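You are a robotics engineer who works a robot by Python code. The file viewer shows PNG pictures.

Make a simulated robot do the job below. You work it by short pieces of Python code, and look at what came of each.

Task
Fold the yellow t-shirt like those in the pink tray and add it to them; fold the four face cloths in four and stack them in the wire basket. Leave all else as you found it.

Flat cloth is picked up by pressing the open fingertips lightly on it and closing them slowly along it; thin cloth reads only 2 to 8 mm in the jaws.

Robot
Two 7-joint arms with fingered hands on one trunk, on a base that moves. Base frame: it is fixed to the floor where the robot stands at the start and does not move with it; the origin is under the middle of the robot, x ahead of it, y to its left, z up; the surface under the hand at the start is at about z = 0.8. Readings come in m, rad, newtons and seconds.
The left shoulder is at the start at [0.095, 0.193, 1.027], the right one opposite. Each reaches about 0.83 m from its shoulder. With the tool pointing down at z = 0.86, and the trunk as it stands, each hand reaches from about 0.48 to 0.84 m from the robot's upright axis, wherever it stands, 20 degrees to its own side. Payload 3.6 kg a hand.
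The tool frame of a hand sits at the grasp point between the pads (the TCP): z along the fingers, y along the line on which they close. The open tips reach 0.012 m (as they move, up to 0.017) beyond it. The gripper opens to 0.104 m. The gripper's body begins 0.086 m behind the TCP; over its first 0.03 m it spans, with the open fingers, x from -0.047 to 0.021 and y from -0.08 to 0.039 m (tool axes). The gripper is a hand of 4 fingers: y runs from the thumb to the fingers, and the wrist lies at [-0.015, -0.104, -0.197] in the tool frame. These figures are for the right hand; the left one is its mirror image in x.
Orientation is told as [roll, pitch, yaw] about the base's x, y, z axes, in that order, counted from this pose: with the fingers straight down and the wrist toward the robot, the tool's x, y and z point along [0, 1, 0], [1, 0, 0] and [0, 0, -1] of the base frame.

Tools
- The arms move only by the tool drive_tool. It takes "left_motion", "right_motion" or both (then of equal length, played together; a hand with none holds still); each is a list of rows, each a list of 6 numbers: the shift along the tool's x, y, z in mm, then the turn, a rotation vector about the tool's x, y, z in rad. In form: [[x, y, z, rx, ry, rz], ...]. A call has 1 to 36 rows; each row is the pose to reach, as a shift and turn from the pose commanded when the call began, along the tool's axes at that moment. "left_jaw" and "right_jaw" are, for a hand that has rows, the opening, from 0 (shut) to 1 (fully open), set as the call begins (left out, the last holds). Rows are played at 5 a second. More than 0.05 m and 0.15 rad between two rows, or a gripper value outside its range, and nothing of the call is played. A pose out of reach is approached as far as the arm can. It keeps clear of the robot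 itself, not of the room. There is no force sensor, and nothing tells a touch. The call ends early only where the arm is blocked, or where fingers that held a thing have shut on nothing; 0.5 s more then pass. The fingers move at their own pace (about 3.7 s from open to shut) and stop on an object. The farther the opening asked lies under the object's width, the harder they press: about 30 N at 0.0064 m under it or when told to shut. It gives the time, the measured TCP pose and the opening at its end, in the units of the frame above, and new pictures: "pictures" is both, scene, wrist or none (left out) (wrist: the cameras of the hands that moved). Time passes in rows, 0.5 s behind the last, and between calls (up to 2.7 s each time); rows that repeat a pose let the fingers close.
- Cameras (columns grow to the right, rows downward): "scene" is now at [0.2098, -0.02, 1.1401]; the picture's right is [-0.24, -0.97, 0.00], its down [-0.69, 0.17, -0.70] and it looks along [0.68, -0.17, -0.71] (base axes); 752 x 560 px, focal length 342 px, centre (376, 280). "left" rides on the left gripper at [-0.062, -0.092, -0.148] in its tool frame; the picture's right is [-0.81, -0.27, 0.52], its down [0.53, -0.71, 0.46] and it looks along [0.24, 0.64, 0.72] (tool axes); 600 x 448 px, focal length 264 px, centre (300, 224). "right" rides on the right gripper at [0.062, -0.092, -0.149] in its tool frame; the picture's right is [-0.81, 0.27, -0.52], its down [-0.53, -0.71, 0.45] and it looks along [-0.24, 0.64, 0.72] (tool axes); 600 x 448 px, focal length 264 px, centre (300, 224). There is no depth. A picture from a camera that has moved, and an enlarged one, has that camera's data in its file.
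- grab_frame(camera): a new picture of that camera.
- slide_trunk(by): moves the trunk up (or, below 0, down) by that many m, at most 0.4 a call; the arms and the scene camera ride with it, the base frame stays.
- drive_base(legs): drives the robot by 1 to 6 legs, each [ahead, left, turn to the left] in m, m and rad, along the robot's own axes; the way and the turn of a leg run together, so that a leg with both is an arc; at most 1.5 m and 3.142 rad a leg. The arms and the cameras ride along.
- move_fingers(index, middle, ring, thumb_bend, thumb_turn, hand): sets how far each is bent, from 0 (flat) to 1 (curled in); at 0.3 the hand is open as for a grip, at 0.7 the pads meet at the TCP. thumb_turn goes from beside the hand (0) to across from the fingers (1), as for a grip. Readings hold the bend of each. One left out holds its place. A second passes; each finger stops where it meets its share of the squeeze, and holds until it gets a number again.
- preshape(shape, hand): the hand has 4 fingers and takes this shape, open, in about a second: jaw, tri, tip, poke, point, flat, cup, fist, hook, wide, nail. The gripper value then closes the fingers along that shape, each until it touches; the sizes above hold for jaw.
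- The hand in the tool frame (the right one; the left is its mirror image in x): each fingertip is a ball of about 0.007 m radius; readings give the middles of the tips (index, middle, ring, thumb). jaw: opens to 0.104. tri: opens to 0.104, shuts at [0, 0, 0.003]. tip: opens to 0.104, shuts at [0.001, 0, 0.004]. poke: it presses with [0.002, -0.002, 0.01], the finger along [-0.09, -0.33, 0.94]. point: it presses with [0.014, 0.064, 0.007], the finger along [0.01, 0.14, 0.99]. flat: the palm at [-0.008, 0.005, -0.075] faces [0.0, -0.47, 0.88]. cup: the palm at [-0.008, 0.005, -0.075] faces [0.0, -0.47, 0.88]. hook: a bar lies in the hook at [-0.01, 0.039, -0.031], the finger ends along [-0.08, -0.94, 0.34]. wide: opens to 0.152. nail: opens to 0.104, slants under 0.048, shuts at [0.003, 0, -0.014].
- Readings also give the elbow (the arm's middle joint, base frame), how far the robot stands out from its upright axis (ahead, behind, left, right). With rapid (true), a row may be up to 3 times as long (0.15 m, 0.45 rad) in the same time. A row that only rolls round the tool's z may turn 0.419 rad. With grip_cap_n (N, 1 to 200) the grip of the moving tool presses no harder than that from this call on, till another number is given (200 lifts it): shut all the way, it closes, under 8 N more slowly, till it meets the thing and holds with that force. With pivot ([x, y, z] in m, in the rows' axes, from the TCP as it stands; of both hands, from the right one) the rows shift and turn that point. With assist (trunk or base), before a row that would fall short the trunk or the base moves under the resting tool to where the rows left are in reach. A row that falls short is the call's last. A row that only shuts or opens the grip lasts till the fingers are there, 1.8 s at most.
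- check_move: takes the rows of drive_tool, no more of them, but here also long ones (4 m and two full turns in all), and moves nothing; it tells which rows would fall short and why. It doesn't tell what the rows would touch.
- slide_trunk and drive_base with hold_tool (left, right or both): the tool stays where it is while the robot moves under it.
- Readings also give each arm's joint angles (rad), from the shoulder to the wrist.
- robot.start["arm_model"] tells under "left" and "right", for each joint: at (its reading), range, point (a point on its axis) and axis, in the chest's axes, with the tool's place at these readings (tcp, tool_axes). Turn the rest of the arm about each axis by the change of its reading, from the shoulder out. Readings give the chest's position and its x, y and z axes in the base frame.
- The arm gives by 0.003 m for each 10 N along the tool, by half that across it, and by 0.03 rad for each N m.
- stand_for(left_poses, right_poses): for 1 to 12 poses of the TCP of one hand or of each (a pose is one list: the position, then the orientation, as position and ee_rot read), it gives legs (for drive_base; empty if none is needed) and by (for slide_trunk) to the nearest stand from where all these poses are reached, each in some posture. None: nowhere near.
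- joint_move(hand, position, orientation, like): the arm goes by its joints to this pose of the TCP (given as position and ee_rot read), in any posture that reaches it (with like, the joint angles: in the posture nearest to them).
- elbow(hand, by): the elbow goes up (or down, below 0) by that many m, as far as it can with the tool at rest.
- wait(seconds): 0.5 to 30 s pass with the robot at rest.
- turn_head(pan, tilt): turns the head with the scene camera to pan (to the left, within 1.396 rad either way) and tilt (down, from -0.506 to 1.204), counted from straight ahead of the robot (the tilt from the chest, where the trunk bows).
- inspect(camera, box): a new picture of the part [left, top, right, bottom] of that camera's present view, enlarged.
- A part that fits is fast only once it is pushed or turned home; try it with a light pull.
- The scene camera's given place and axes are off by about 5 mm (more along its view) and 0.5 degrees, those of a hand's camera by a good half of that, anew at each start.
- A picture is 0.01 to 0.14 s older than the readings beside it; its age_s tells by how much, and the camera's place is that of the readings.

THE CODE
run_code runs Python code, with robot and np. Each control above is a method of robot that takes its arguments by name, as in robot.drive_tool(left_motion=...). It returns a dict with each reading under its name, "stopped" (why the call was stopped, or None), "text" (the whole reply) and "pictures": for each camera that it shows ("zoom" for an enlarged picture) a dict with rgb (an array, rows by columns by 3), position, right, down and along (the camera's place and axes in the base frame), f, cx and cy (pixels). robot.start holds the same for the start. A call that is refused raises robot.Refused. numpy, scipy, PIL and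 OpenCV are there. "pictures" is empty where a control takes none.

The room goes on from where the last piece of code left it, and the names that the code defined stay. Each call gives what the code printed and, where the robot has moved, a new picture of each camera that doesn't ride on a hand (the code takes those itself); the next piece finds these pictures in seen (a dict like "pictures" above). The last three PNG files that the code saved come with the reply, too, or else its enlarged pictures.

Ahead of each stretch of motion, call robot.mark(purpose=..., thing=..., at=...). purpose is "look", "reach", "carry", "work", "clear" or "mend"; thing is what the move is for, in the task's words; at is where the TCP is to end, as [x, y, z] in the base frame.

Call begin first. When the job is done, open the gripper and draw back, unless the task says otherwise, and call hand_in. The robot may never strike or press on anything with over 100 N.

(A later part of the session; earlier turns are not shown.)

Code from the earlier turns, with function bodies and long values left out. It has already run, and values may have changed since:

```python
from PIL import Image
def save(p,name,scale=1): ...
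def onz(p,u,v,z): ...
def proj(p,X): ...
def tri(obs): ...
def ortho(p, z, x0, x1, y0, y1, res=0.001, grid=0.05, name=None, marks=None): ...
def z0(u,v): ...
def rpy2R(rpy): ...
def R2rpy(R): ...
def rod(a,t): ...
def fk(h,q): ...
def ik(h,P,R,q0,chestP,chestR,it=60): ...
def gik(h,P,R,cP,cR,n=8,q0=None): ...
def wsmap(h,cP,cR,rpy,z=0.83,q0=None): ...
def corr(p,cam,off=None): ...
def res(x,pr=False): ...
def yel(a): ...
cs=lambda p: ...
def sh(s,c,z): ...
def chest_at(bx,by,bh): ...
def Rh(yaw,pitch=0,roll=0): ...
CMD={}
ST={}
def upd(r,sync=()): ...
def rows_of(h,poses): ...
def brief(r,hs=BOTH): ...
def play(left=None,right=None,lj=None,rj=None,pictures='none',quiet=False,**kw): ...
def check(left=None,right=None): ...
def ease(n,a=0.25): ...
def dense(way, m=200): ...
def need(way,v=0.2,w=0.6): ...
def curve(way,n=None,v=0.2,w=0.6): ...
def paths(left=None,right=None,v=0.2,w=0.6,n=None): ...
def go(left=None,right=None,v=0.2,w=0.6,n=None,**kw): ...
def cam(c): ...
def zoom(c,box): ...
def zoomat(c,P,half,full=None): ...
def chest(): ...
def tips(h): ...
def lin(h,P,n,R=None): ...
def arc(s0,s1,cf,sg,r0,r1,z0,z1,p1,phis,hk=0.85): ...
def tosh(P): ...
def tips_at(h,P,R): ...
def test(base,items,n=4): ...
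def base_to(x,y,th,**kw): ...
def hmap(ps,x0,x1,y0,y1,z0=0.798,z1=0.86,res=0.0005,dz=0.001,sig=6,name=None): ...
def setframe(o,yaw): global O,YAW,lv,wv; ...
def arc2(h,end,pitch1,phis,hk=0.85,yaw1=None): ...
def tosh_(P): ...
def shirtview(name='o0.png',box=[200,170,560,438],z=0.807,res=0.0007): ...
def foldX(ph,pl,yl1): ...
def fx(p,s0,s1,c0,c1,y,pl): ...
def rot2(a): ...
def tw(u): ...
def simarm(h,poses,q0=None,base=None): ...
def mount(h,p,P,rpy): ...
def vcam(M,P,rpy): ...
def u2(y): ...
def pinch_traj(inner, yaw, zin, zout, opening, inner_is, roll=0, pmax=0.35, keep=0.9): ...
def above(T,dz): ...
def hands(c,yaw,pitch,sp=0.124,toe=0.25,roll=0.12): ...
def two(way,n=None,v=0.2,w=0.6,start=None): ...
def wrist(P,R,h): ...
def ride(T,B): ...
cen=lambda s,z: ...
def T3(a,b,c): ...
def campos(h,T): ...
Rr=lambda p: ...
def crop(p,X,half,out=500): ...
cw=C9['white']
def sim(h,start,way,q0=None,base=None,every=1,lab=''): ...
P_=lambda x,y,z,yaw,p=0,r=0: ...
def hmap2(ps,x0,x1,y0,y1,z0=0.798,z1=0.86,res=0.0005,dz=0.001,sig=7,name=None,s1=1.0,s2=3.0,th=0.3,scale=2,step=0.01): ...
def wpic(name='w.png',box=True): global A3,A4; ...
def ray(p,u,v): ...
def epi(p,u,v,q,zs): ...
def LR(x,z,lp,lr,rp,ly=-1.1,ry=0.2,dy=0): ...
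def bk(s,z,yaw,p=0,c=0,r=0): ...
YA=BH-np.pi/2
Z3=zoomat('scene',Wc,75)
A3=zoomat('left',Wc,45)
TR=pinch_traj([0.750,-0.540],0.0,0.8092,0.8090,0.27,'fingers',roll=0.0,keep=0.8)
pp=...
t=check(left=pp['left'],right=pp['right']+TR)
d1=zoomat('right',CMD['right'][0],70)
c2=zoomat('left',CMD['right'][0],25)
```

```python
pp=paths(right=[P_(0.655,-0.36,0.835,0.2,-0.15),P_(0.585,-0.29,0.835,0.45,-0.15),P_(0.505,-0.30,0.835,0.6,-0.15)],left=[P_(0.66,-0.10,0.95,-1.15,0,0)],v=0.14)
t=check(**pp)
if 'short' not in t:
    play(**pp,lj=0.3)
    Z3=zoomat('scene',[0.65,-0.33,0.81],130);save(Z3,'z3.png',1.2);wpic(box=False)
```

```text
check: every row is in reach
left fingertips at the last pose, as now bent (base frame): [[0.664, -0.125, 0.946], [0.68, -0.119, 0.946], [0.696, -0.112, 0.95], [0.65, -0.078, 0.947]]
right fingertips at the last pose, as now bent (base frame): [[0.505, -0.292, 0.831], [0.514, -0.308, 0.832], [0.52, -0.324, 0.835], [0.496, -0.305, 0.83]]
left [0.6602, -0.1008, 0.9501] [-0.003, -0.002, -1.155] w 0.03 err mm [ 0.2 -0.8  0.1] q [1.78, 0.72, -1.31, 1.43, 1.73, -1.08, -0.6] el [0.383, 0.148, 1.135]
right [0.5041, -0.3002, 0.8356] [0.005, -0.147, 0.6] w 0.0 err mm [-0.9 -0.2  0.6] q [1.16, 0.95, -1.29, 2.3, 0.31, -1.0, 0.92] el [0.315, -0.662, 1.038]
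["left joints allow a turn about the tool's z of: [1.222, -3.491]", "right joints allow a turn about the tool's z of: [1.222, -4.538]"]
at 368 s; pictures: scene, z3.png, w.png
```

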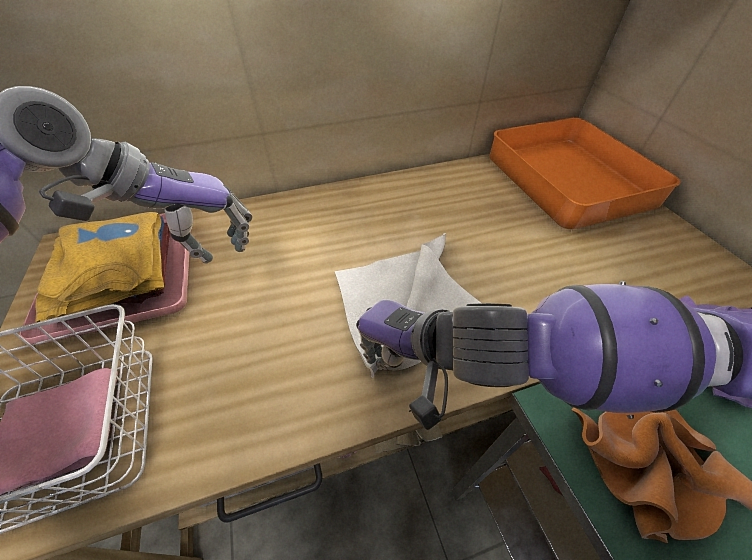

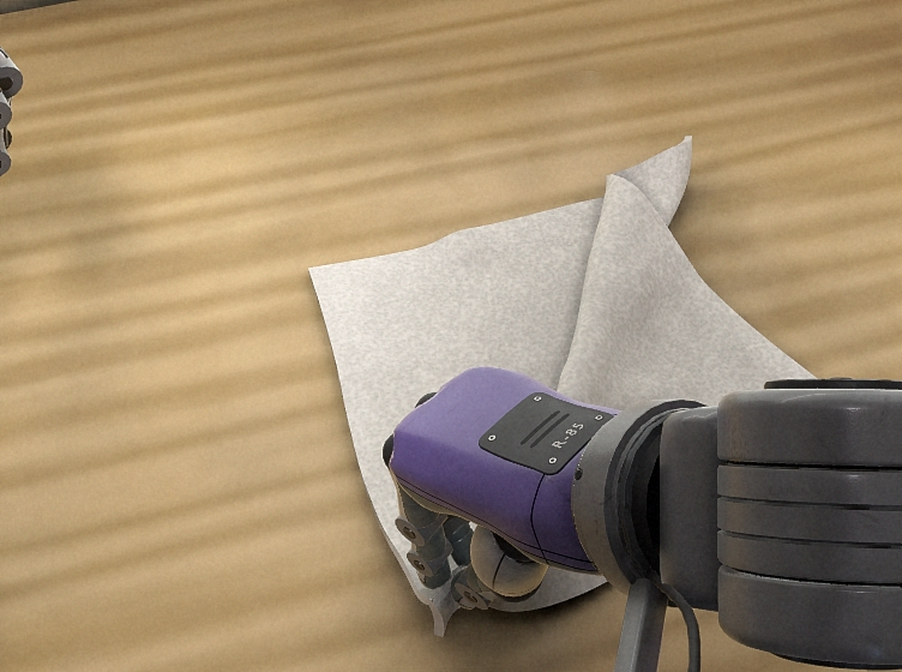

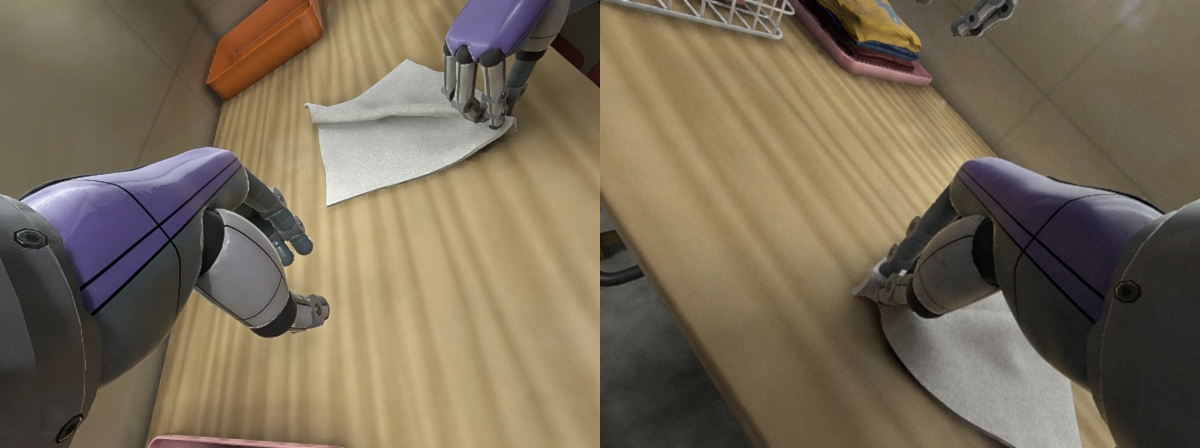

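```python
Lc,e=tri([(Z3,309/1.2,268/1.2),(A3,327,206)]);print(Lc,e,onz(Z3,309/1.2,268/1.2,0.806))
print([onz(Z3,u/1.2,v/1.2,0.806).round(3) for u,v in[(330,340),(345,410),(400,253),(500,222)]])
for yw in(-1.45,-1.3,-1.15): q=sim('left',CMD['left'],[P_(0.705,-0.30,0.86,yw),P_(0.705,-0.30,0.813,yw)])
```

```text
[ 0.71903629 -0.26027409  0.80412997] [0.0006, 0.0006] [ 0.71808643 -0.26047868  0.806     ]
[array([ 0.664, -0.265,  0.806]), array([ 0.618, -0.267,  0.806]), array([ 0.719, -0.313,  0.806]), array([ 0.732, -0.374,  0.806])]
 l [ 0.705 -0.3    0.86 ] [ 0.    0.   -1.45] maxerr 0.0004 q [ 1.73 -0.07 -1.32  0.5   1.78 -1.1  -1.13] el [ 0.445 -0.082  1.107] minelz 1.103
 l [ 0.705 -0.3    0.813] [ 0.    0.   -1.45] maxerr 0.0061 q [ 1.7  -0.25 -1.25  0.09  1.81 -1.09 -1.4 ] el [ 0.436 -0.11   1.091] minelz 1.091
 l [ 0.705 -0.3    0.86 ] [ 0.   0.  -1.3] maxerr 0.0004 q [ 1.72  0.04 -1.37  0.73  1.69 -0.98 -0.84] el [ 0.445 -0.05   1.099] minelz 1.099
 l [ 0.705 -0.3    0.813] [ 0.   0.  -1.3] maxerr 0.0002 q [ 1.65 -0.05 -1.35  0.54  1.71 -0.94 -1.  ] el [ 0.437 -0.076  1.08 ] minelz 1.080
 l [ 0.705 -0.3    0.86 ] [ 0.    0.   -1.15] maxerr 0.0004 q [ 1.71  0.1  -1.41  0.88  1.58 -0.89 -0.56] el [ 0.444 -0.03   1.097] minelz 1.097
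 l [ 0.705 -0.3    0.813] [ 0.    0.   -1.15] maxerr 0.0001 q [ 1.64  0.04 -1.41  0.74  1.59 -0.84 -0.68] el [ 0.436 -0.05   1.075] minelz 1.075
at 368 s; pictures: none, as the robot has not moved
```

```python
TL=pinch_traj([0.705,-0.3065],-1.3,0.8088,0.8090,0.28,'fingers',roll=0.0,keep=0.0)
pp=paths(left=[above(TL[0],0.05),above(TL[0],0.02),TL[0]],v=0.16,w=0.65)
t=check(left=pp['left']+TL)
if 'short' not in t:
    robot.mark(purpose='reach',thing='corner of the white face cloth',at=TL[0][0].round(3).tolist())
    play(**pp,lj=0.28)
    d0=zoomat('left',CMD['left'][0],70);print(tips('left').round(4))
    play(left=[TL[0]]*3,lj=0,grip_cap_n=30)
    d1=zoomat('left',CMD['left'][0],70);print(ST['left_fingertips'])
    robot.mark(purpose='carry',thing='white face cloth',at=[0.6,-0.16,1.08])
    play(left=lin('left',CMD['left'][0]+[-0.003,0.005,0.03],3))
    c2=zoomat('left',CMD['left'][0],70);c3=zoomat('scene',CMD['left'][0],35)
    Image.fromarray(np.vstack([np.hstack([d0['rgb'],d1['rgb']]),np.hstack([c2['rgb'],c3['rgb'][56:504,76:676]])])).save('c.png')
```

```text
check: every row is in reach
left fingertips at the last pose, as now bent (base frame): [[0.699, -0.309, 0.808], [0.716, -0.306, 0.808], [0.731, -0.302, 0.812], [0.693, -0.263, 0.81]]
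left [0.6989, -0.287, 0.8144] [0.0, -0.002, -1.3] w 0.0289 err mm [-0.3 -1.3  1.8] q [1.62, 0.03, -1.31, 0.67, 1.65, -0.95, -0.94] el [0.435, -0.052, 1.074]
["left joints allow a turn about the tool's z of: [0.0, -2.094]"]
[[ 0.6985 -0.309   0.8095]
 [ 0.7154 -0.3048  0.8111]
 [ 0.7311 -0.3014  0.814 ]
 [ 0.6921 -0.2645  0.8116]]
left [0.6994, -0.2869, 0.8146] [0.0, -0.002, -1.3] w 0.0 err mm [ 0.2 -1.2  2. ] q [1.62, 0.03, -1.31, 0.67, 1.65, -0.95, -0.94] el [0.435, -0.052, 1.074]
["left joints allow a turn about the tool's z of: [0.0, -2.094]"]
[[-0.007, 0.0048, 0.0048], [0.0133, 0.0018, 0.0038], [0.0275, -0.002, -0.0002], [-0.0002, -0.009, 0.0039]]
left [0.6958, -0.2811, 0.8429] [0.002, 0.0, -1.3] w 0.0 err mm [-0.4 -0.4  0.3] q [1.68, 0.11, -1.38, 0.83, 1.67, -0.96, -0.83] el [0.44, -0.026, 1.087]
["left joints allow a turn about the tool's z of: [0.175, -2.269]"]
at 374 s; pictures: scene, c.png
```

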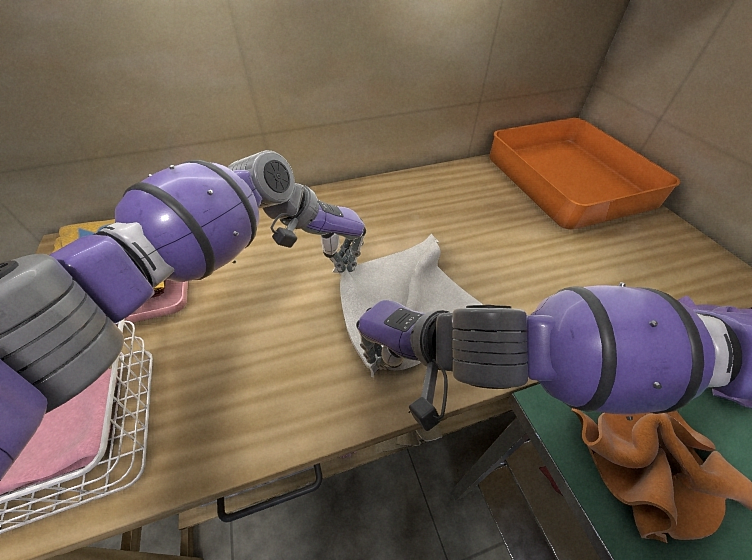

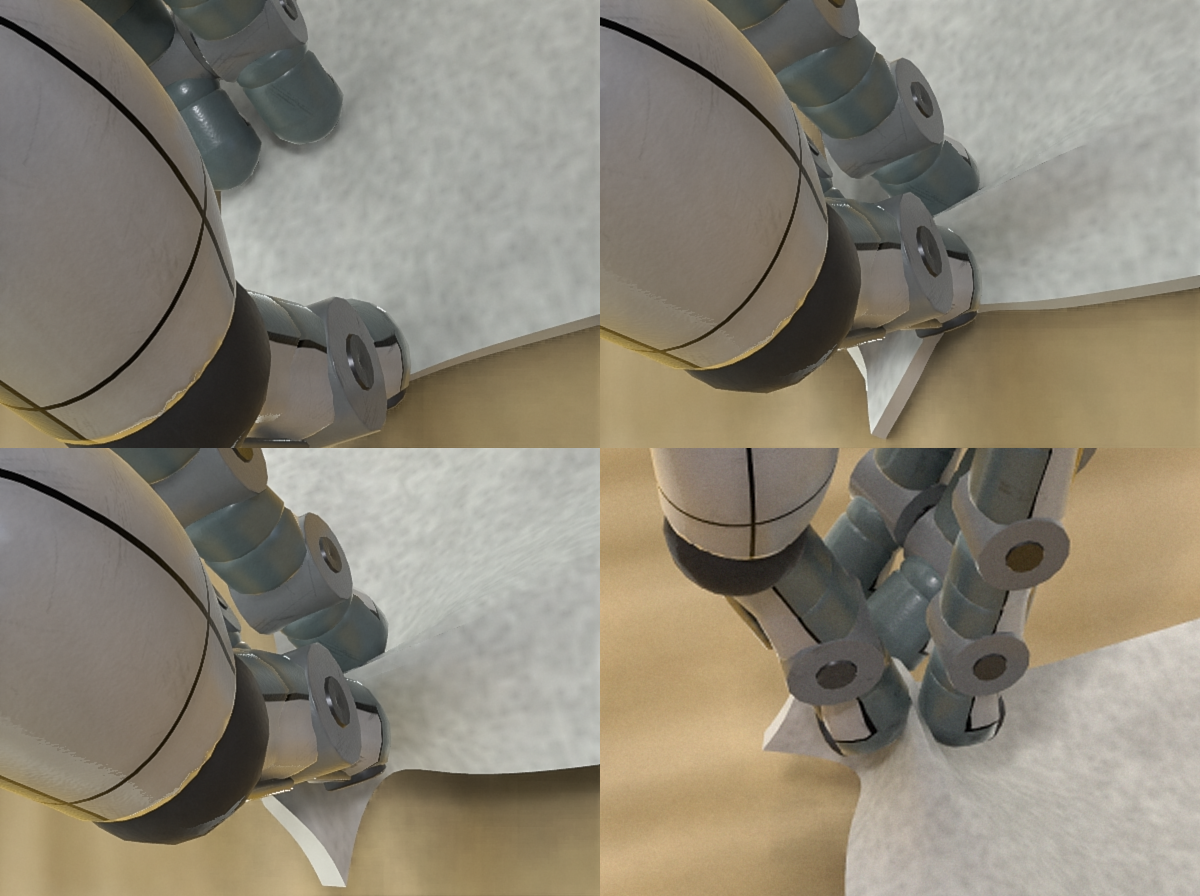

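```python
def pair(c,ang,sp):
    d=np.r_[u2(ang),0]*sp/2;return np.array(c)+d,np.array(c)-d
wl=[];wr=[]
for c,ang,sp,RL_,RR_ in[([0.60,-0.28,0.92],0.45,0.2,Rh(-0.95,-0.1,-0.05),Rh(0.7,-0.2,0.05)),([0.60,-0.27,1.02],1.1,0.204,Rh(-0.45,-0.15,-0.1),Rh(0.9,-0.25,0.1)),([0.59,-0.265,1.08],1.57,0.207,Rh(-0.1,-0.1,-0.15),Rh(1.1,-0.3,0.15))]:
    a,b=pair(c,ang,sp);wl.append((a,RL_));wr.append((b,RR_))
pp=paths(left=wl,right=wr,v=0.15,w=0.55)
print([round(np.linalg.norm(a[0]-b[0]),3) for a,b in zip(pp['left'],pp['right'])])
print(wrist(*wl[-1],'left'),wrist(*wr[-1],'right'))
t=check(**pp)
if 'short' not in t:
    robot.mark(purpose='carry',thing='white face cloth',at=wl[-1][0].round(3).tolist())
    play(**pp)
    wpic(box=False)
    Z3=zoomat('scene',[0.6,-0.265,0.96],150);save(Z3,'z3.png',1.2)
```

```text
[np.float64(0.193), np.float64(0.194), np.float64(0.195), np.float64(0.197), np.float64(0.201), np.float64(0.203), np.float64(0.203), np.float64(0.204), np.float64(0.204), np.float64(0.204), np.float64(0.204), np.float64(0.205), np.float64(0.206), np.float64(0.207)]
[ 0.47241215 -0.10520047  1.26120173] [ 0.55849485 -0.52783785  1.23321243]
check: every row is in reach
left fingertips at the last pose, as now bent (base frame): [[0.594, -0.17, 1.077], [0.594, -0.15, 1.075], [0.592, -0.134, 1.076], [0.581, -0.163, 1.075]]
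right fingertips at the last pose, as now bent (base frame): [[0.586, -0.361, 1.078], [0.601, -0.371, 1.075], [0.615, -0.381, 1.076], [0.585, -0.376, 1.073]]
left [0.5898, -0.1626, 1.0803] [-0.148, -0.101, -0.098] w 0.0 err mm [-0.3 -1.1  0.3] q [2.0, 0.76, -1.3, 2.14, 1.04, -1.41, 1.26] el [0.379, 0.159, 1.193]
right [0.5892, -0.3688, 1.0804] [0.154, -0.304, 1.105] w 0.0 err mm [-0.7 -0.3  0.4] q [1.7, 1.12, -1.03, 1.85, 2.0, -1.02, -0.42] el [0.334, -0.694, 1.155]
["left joints allow a turn about the tool's z of: [3.84, -2.618]", "right joints allow a turn about the tool's z of: [3.665, -2.618]"]
at 378 s; pictures: scene, w.png, z3.png
```

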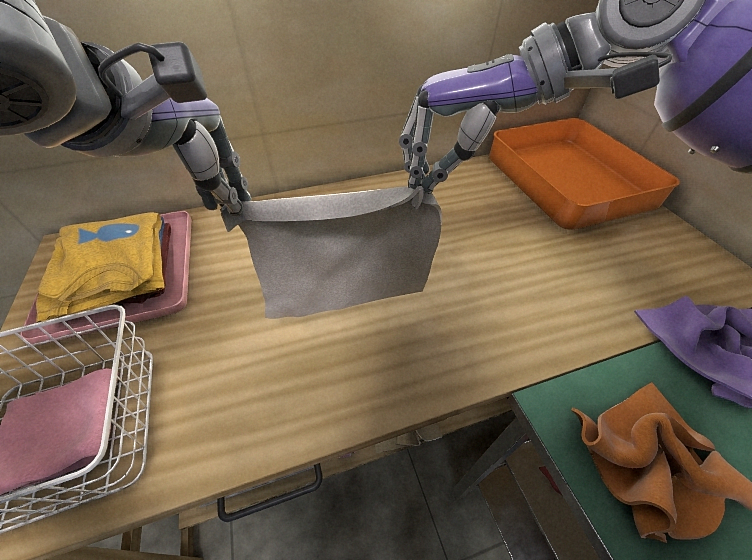

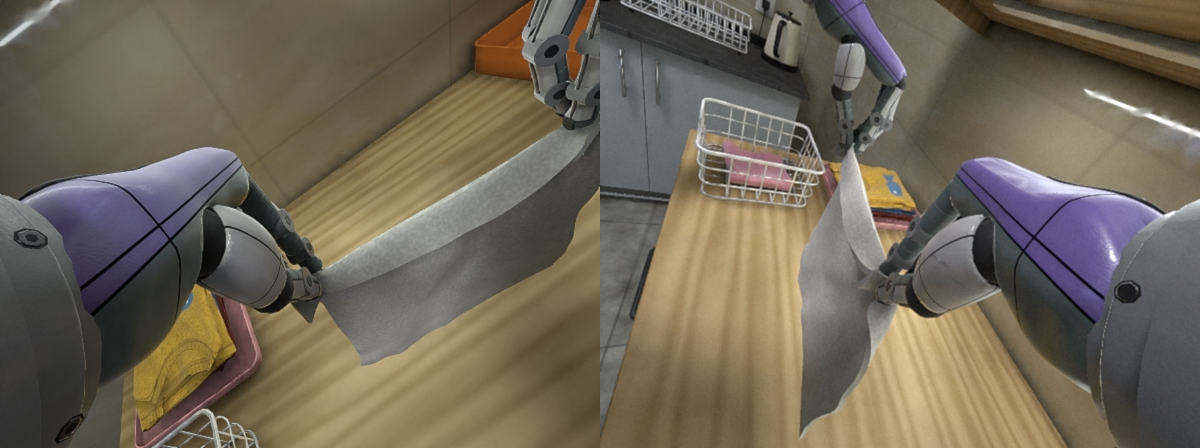

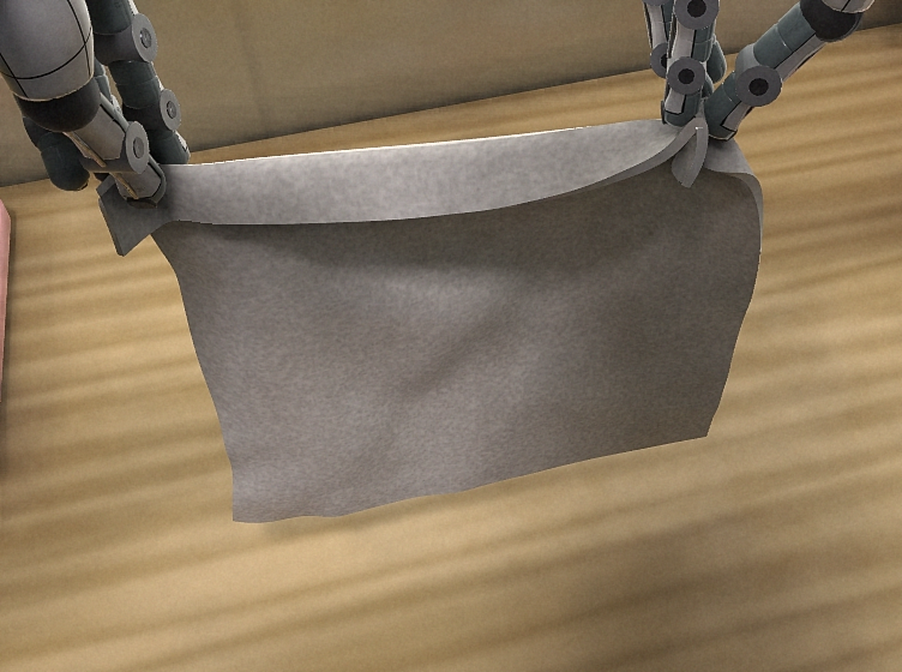

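```python
yl,yr=-0.1615,-0.3685
def LR2(x,z,lp,ry,rr): return (P_(x,yl,z,-0.05,lp,-0.12),P_(x,yr,z,ry,-0.3,rr))
W=two([LR2(0.555,1.047,-0.05,1.1,0.2),LR2(0.595,0.997,0.05,1.1,0.3),LR2(0.665,0.945,0.1,1.05,0.3),LR2(0.703,0.915,0.05,1.0,0.25)],v=0.12)
t=check(**W)
print([ (q[3].round(2)) for q,e,el in simarm('right',W['right'])])
if 'short' not in t:
    robot.mark(purpose='work',thing='white face cloth',at=[0.703,yl,0.915])
    play(**W)
    wpic(box=False)
    Z3=zoomat('scene',[0.62,-0.265,0.84],120);save(Z3,'z3.png',1.2)
    ortho(Z3,0.806,0.50,0.72,-0.44,-0.10,res=0.0004,name='o.png')
```

```text
check: every row is in reach
left fingertips at the last pose, as now bent (base frame): [[0.707, -0.17, 0.911], [0.706, -0.149, 0.909], [0.703, -0.134, 0.912], [0.693, -0.161, 0.911]]
right fingertips at the last pose, as now bent (base frame): [[0.699, -0.36, 0.913], [0.713, -0.371, 0.909], [0.727, -0.382, 0.908], [0.696, -0.375, 0.909]]
[np.float64(1.88), np.float64(1.92), np.float64(1.96), np.float64(1.95), np.float64(1.86), np.float64(1.76), np.float64(1.66), np.float64(1.58), np.float64(1.48), np.float64(1.38), np.float64(1.29), np.float64(1.23), np.float64(1.19), np.float64(1.17)]
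left [0.7026, -0.1624, 0.9152] [-0.117, 0.052, -0.05] w 0.0 err mm [-0.4 -0.9  0.2] q [1.79, 0.52, -1.46, 1.51, 0.94, -1.11, 1.03] el [0.416, 0.095, 1.126]
right [0.7022, -0.369, 0.9151] [0.255, -0.304, 1.002] w 0.0 err mm [-0.8 -0.5  0.1] q [1.52, 0.75, -1.08, 1.17, 2.05, -0.98, -0.86] el [0.395, -0.616, 1.082]
["left joints allow a turn about the tool's z of: [1.571, -1.571]", "right joints allow a turn about the tool's z of: [3.142, -0.524]"]
at 384 s; pictures: scene, w.png, z3.png, o.png
```

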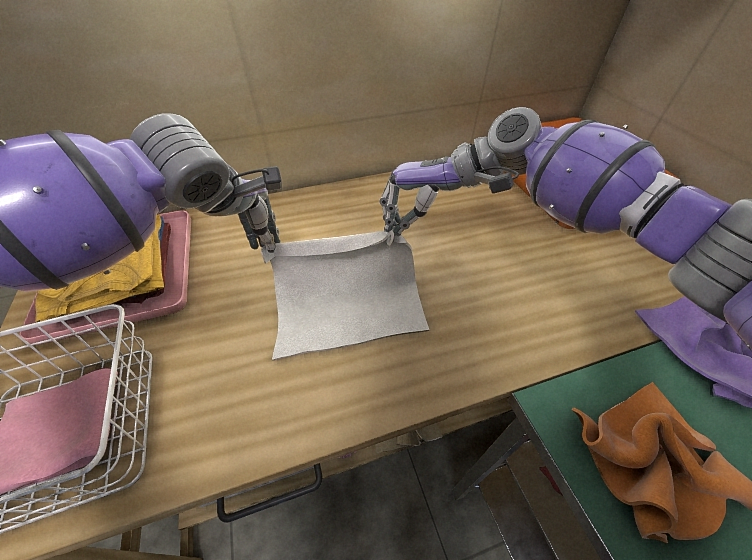

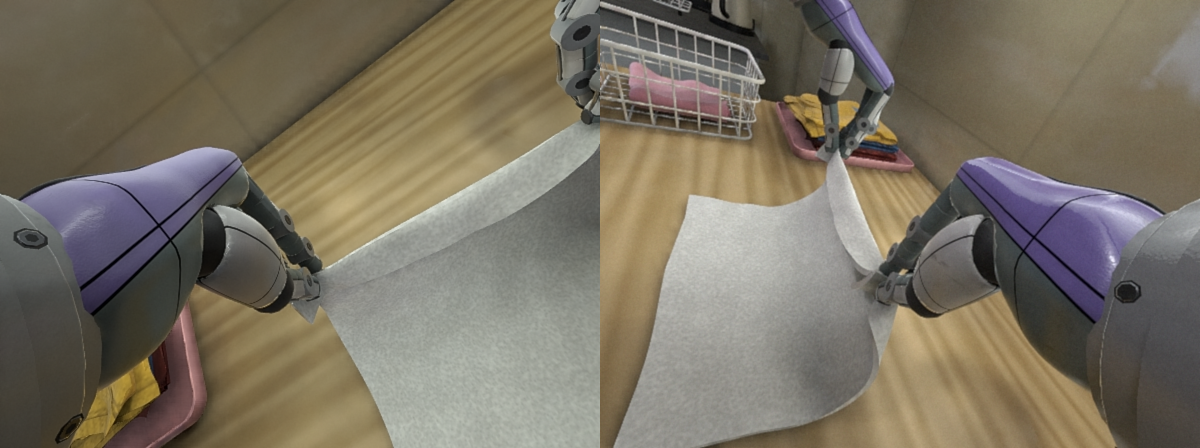

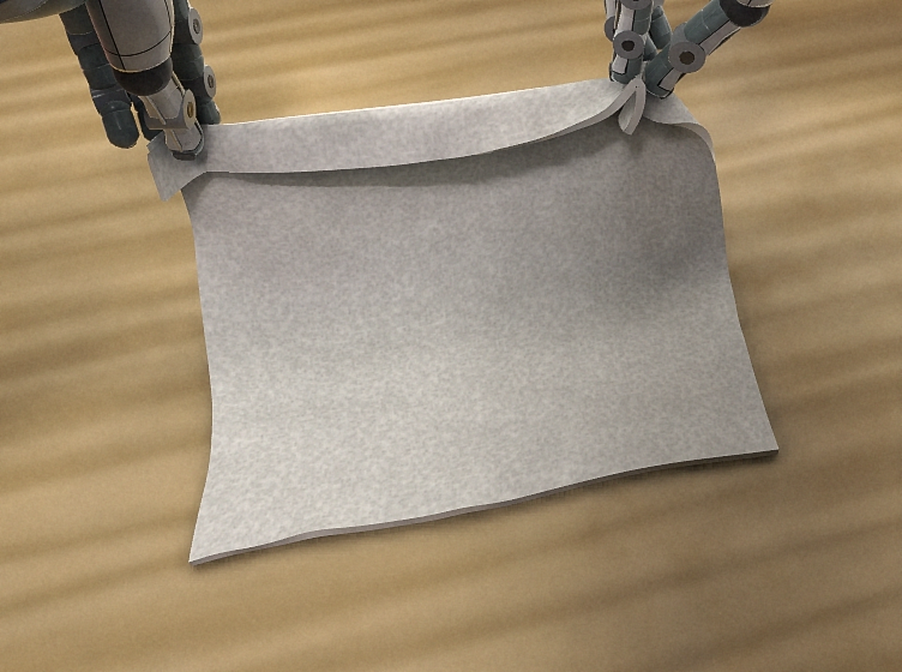

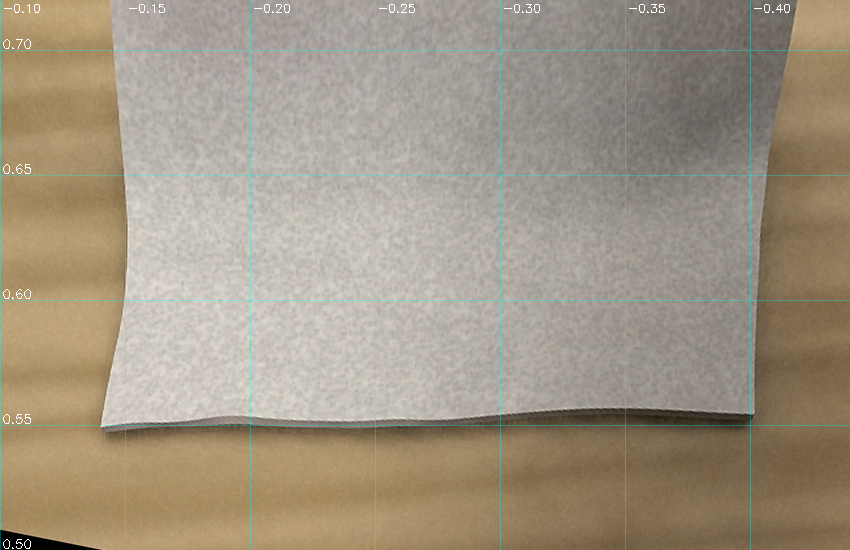

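```python
W=paths(left=[P_(0.640,-0.163,0.900,-0.03,-0.05,-0.1),P_(0.597,-0.165,0.864,0,-0.02,-0.08),P_(0.578,-0.166,0.831,0,0.1,-0.05)],
        right=[P_(0.636,-0.371,0.900,1.2,-0.2,0.1),P_(0.590,-0.374,0.864,1.35,-0.1,0.0),P_(0.570,-0.375,0.829,1.45,-0.05,0.0)],v=0.1)
t=check(**W)
if 'short' not in t:
    robot.mark(purpose='work',thing='white face cloth',at=[0.578,-0.166,0.831])
    play(**W)
    wpic(box=False)
    Z3=zoomat('scene',[0.62,-0.275,0.82],110);save(Z3,'z3.png',1.2)
```

```text
check: every row is in reach
left fingertips at the last pose, as now bent (base frame): [[0.582, -0.174, 0.826], [0.58, -0.153, 0.826], [0.576, -0.139, 0.83], [0.568, -0.167, 0.828]]
right fingertips at the last pose, as now bent (base frame): [[0.563, -0.37, 0.824], [0.581, -0.375, 0.825], [0.597, -0.379, 0.829], [0.566, -0.385, 0.825]]
left [0.5771, -0.1682, 0.8313] [-0.049, 0.099, 0.002] w 0.0 err mm [-0.9 -2.2  0.3] q [1.61, 0.62, -1.58, 1.92, 0.63, -1.28, 1.41] el [0.385, 0.1211, 1.082]
right [0.5696, -0.3746, 0.8299] [-0.002, -0.058, 1.45] w 0.0 err mm [-0.4  0.4  0.9] q [1.42, 0.96, -1.28, 1.68, 1.77, -0.9, -0.94] el [0.346, -0.664, 1.083]
["left joints allow a turn about the tool's z of: [3.665, -2.094]", "right joints allow a turn about the tool's z of: [3.316, -2.443]"]
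at 386 s; pictures: scene, w.png, z3.png
```

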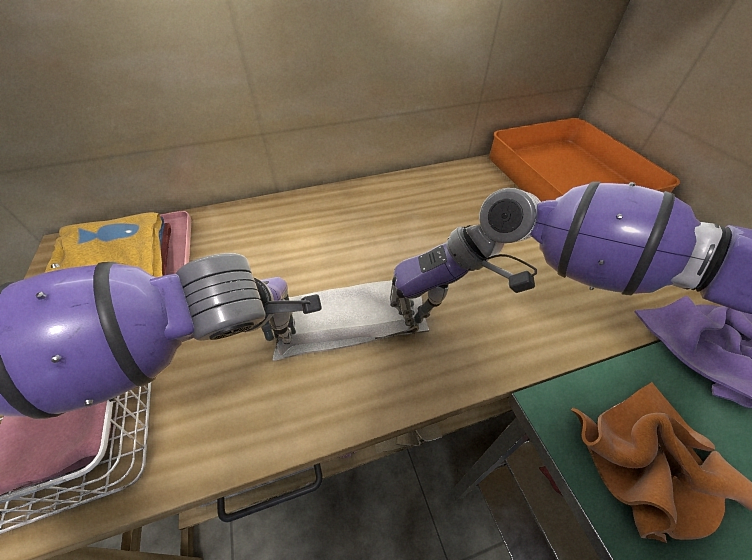

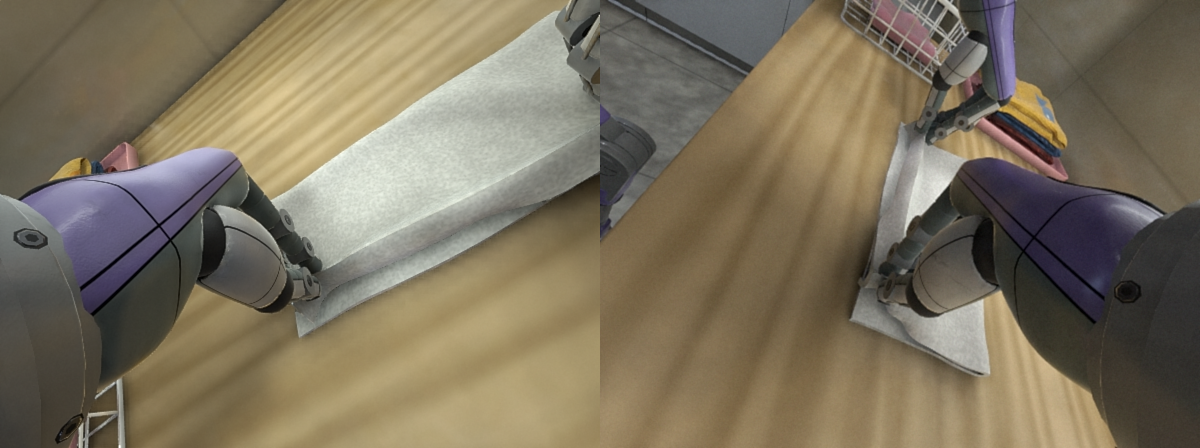

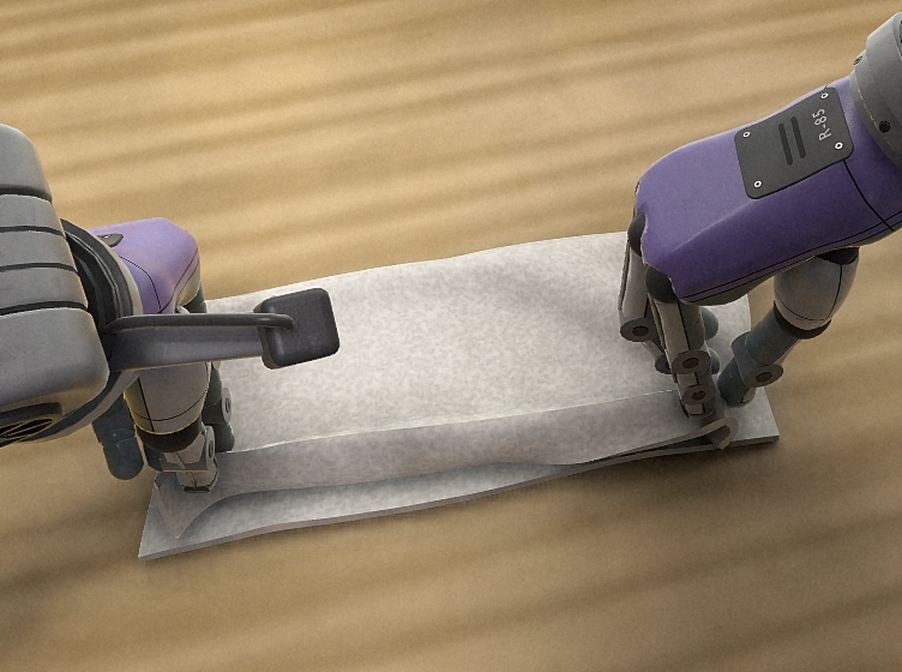

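```python
PL=[CMD['left']]*3+lin('left',CMD['left'][0]+[0,0,0.006],2);PRr=[CMD['right']]*3+lin('right',CMD['right'][0]+[0,0,0.006],2)
PL+=curve([PL[-1],P_(0.578,-0.166,0.87,-0.15,0.05,-0.05),P_(0.60,-0.19,0.93,-1.3,0,0)],14)
PRr+=curve([PRr[-1],P_(0.57,-0.385,0.87,1.4,0,0),P_(0.58,-0.49,0.94,0.7,0,0.1)],14)
t=check(left=PL,right=PRr)
if 'short' not in t:
    robot.mark(purpose='clear',thing='white face cloth',at=[0.6,-0.19,0.93])
    play(left=PL,right=PRr,lj=0.62,rj=0.3)
    wpic(box=False)
    Z3=zoomat('scene',[0.62,-0.275,0.82],110);save(Z3,'z3.png',1.2)
    ortho(Z3,0.81,0.52,0.73,-0.44,-0.11,res=0.0004,name='o.png')
```

```text
check: every row is in reach
left fingertips at the last pose, as now bent (base frame): [[0.594, -0.197, 0.925], [0.614, -0.19, 0.926], [0.626, -0.182, 0.93], [0.597, -0.182, 0.926]]
right fingertips at the last pose, as now bent (base frame): [[0.58, -0.481, 0.936], [0.588, -0.498, 0.935], [0.598, -0.512, 0.937], [0.571, -0.495, 0.936]]
left [0.5993, -0.1914, 0.9301] [-0.003, 0.0, -1.304] w 0.0644 err mm [-0.7 -1.4  0.1] q [1.85, 0.65, -1.52, 1.66, 1.69, -0.92, -0.44] el [0.397, 0.131, 1.145]
right [0.58, -0.4915, 0.9397] [0.099, 0.002, 0.705] w 0.032 err mm [ 0.  -1.5 -0.3] q [1.52, 1.34, -1.18, 1.92, 1.61, -0.88, -0.13] el [0.27, -0.725, 1.154]
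["left joints allow a turn about the tool's z of: [2.443, -3.316]", "right joints allow a turn about the tool's z of: [2.793, -2.967]"]
at 392 s; pictures: scene, w.png, z3.png, o.png
```

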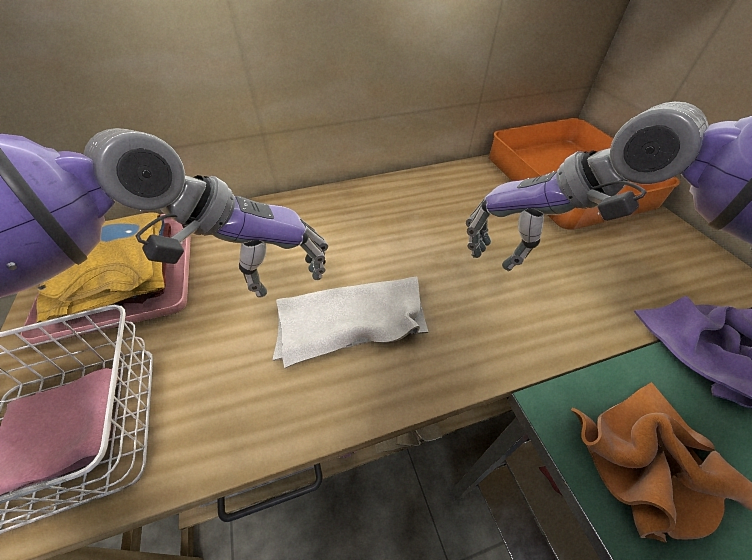

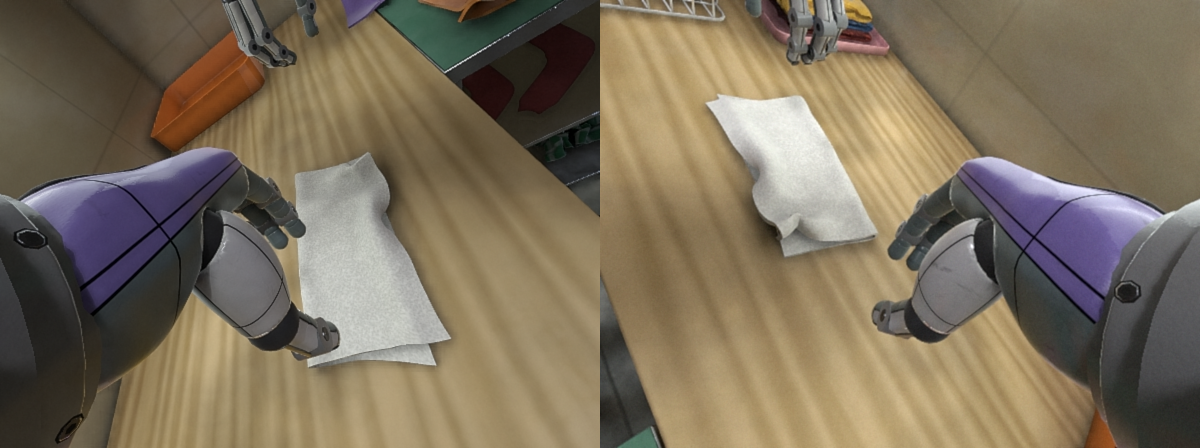

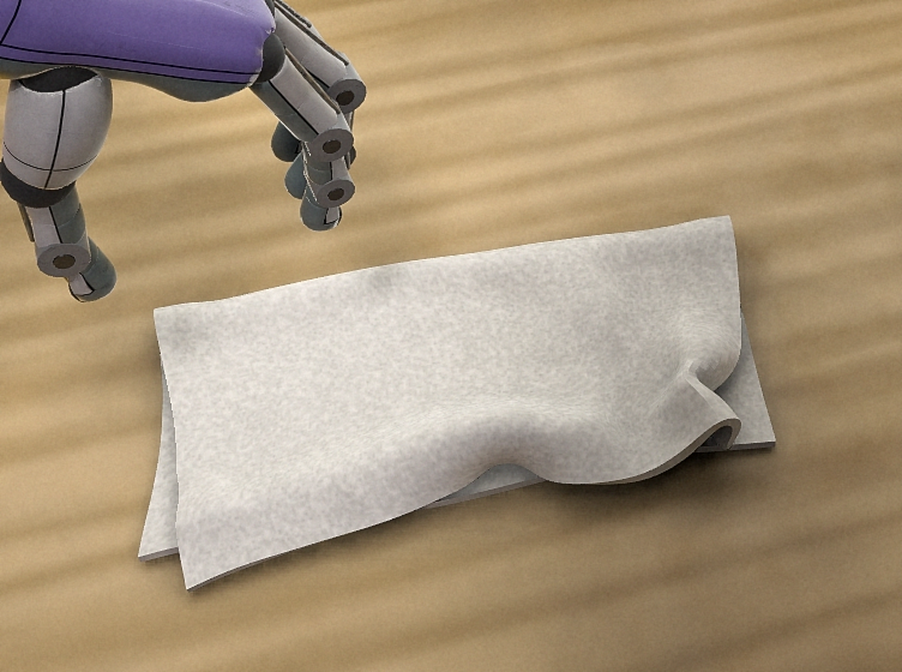

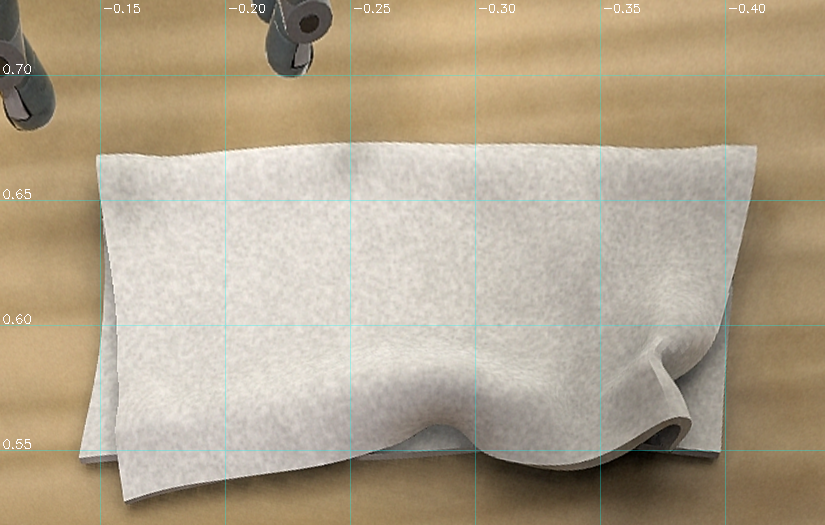

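```python
Pc=[0.565,-0.375,0.82]
a=zoomat('left',Pc,35);b=zoomat('right',Pc,45);c=zoomat('scene',Pc,40)
Image.fromarray(np.hstack([a['rgb'],b['rgb']])).save('c.png');save(c,'a.png',1)
```

```text
at 392 s; pictures: c.png, a.png
```

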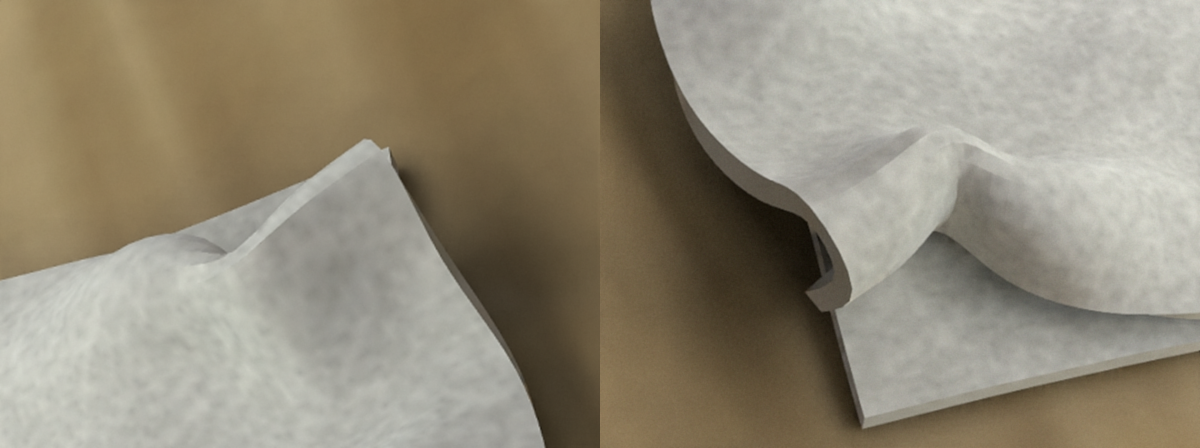

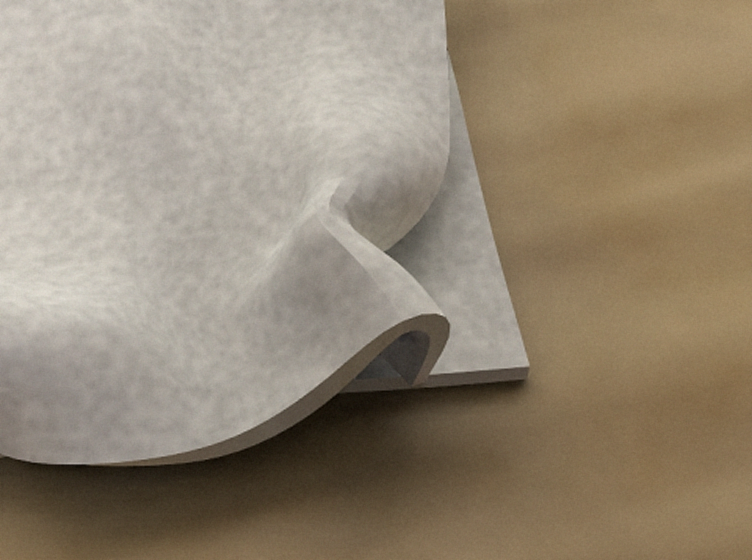

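```python
Tm=P_(0.610,-0.2685,0.8155,-1.57,0,0)
pp=paths(left=[above(Tm,0.04),Tm],v=0.14)
t=check(left=pp['left'])
if 'short' not in t:
    robot.mark(purpose='reach',thing='middle of the white face cloth',at=Tm[0].round(3).tolist())
    play(**pp,lj=0.62)
    print(tips('left').round(4))
    robot.mark(purpose='work',thing='white face cloth',at=Tm[0].round(3).tolist())
    play(left=[Tm]*4,lj=0,grip_cap_n=30)
    print(ST['left_fingertips'])
    d1=zoomat('scene',Tm[0],100);wpic(box=False);save(d1,'a.png',1.2)
```

```text
check: every row is in reach
left fingertips at the last pose, as now bent (base frame): [[0.604, -0.308, 0.811], [0.621, -0.308, 0.811], [0.638, -0.309, 0.815], [0.61, -0.228, 0.812]]
left [0.6094, -0.27, 0.8173] [0.002, -0.002, -1.569] w 0.0644 err mm [-0.6 -1.5  1.8] q [1.66, 0.31, -1.55, 1.23, 1.77, -0.9, -0.9] el [0.426, 0.035, 1.081]
["left joints allow a turn about the tool's z of: [0.698, -3.316]"]
[[ 0.6033 -0.3089  0.8128]
 [ 0.6211 -0.3089  0.8129]
 [ 0.6375 -0.3097  0.8171]
 [ 0.6091 -0.2286  0.8151]]
left [0.6101, -0.2701, 0.8183] [0.005, -0.004, -1.567] w 0.0 err mm [ 0.1 -1.6  2.8] q [1.66, 0.31, -1.55, 1.23, 1.77, -0.9, -0.9] el [0.426, 0.036, 1.081]
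["left joints allow a turn about the tool's z of: [0.698, -3.316]"]
[[-0.0058, 0.002, 0.0038], [0.011, 0.0021, 0.0044], [0.0282, -0.0001, 0.0005], [0.0001, -0.0161, 0.0034]]
at 398 s; pictures: scene, w.png, a.png
```

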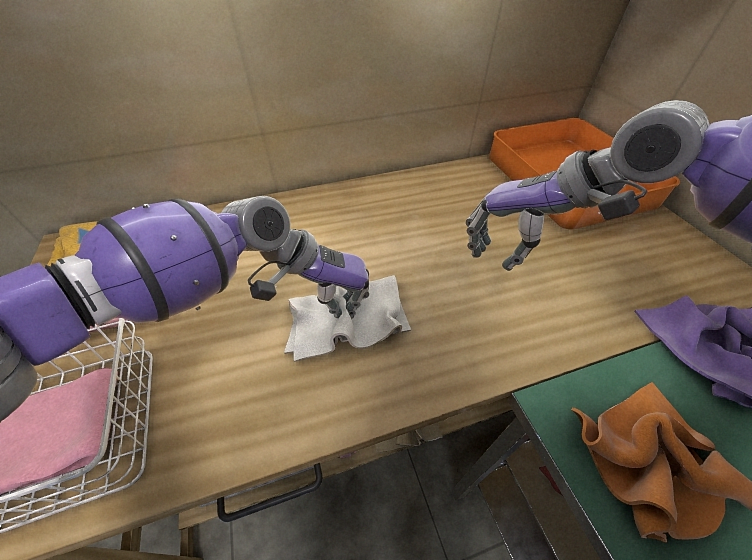

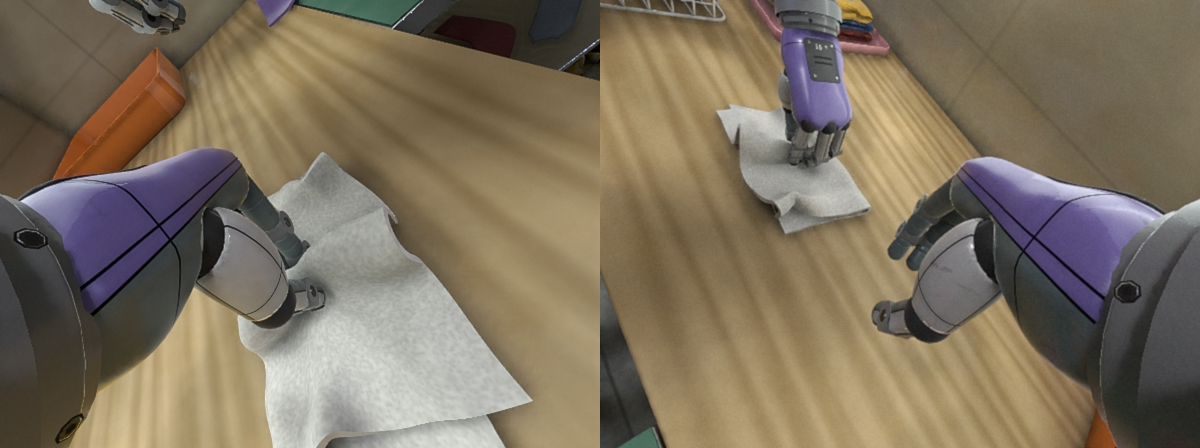

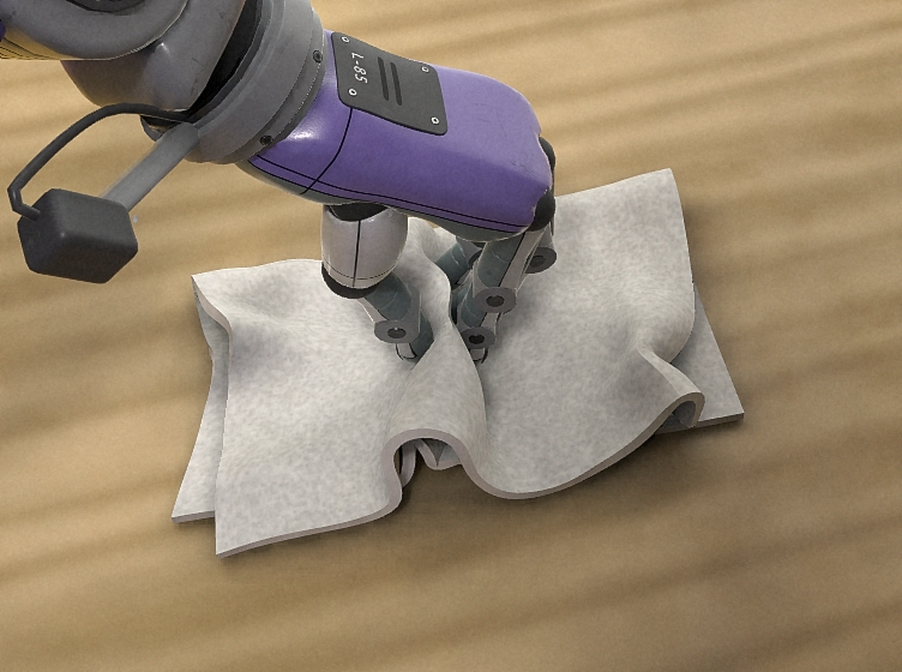

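```python
pp=paths(left=[P_(0.610,-0.268,0.89,-1.57,0,0),P_(0.60,-0.24,0.98,-1.4,0,0)],v=0.14)
robot.mark(purpose='work',thing='white face cloth',at=[0.60,-0.24,0.98])
play(**pp)
C0=CMD['left'][0]+[0,0,-0.05]
d1=zoomat('scene',C0,75);d2=zoomat('right',C0,110);d3=zoomat('left',C0,150)
save(d1,'a.png',1);Image.fromarray(np.hstack([d3['rgb'],d2['rgb']])).save('c.png')
```

```text
left [0.5994, -0.2405, 0.9802] [0.004, -0.002, -1.401] w 0.0 err mm [-0.6 -0.5  0.2] q [1.93, 0.52, -1.48, 1.6, 1.75, -1.02, -0.45] el [0.422, 0.096, 1.166]
["left joints allow a turn about the tool's z of: [1.745, -3.491]"]
at 400 s; pictures: scene, a.png, c.png
```

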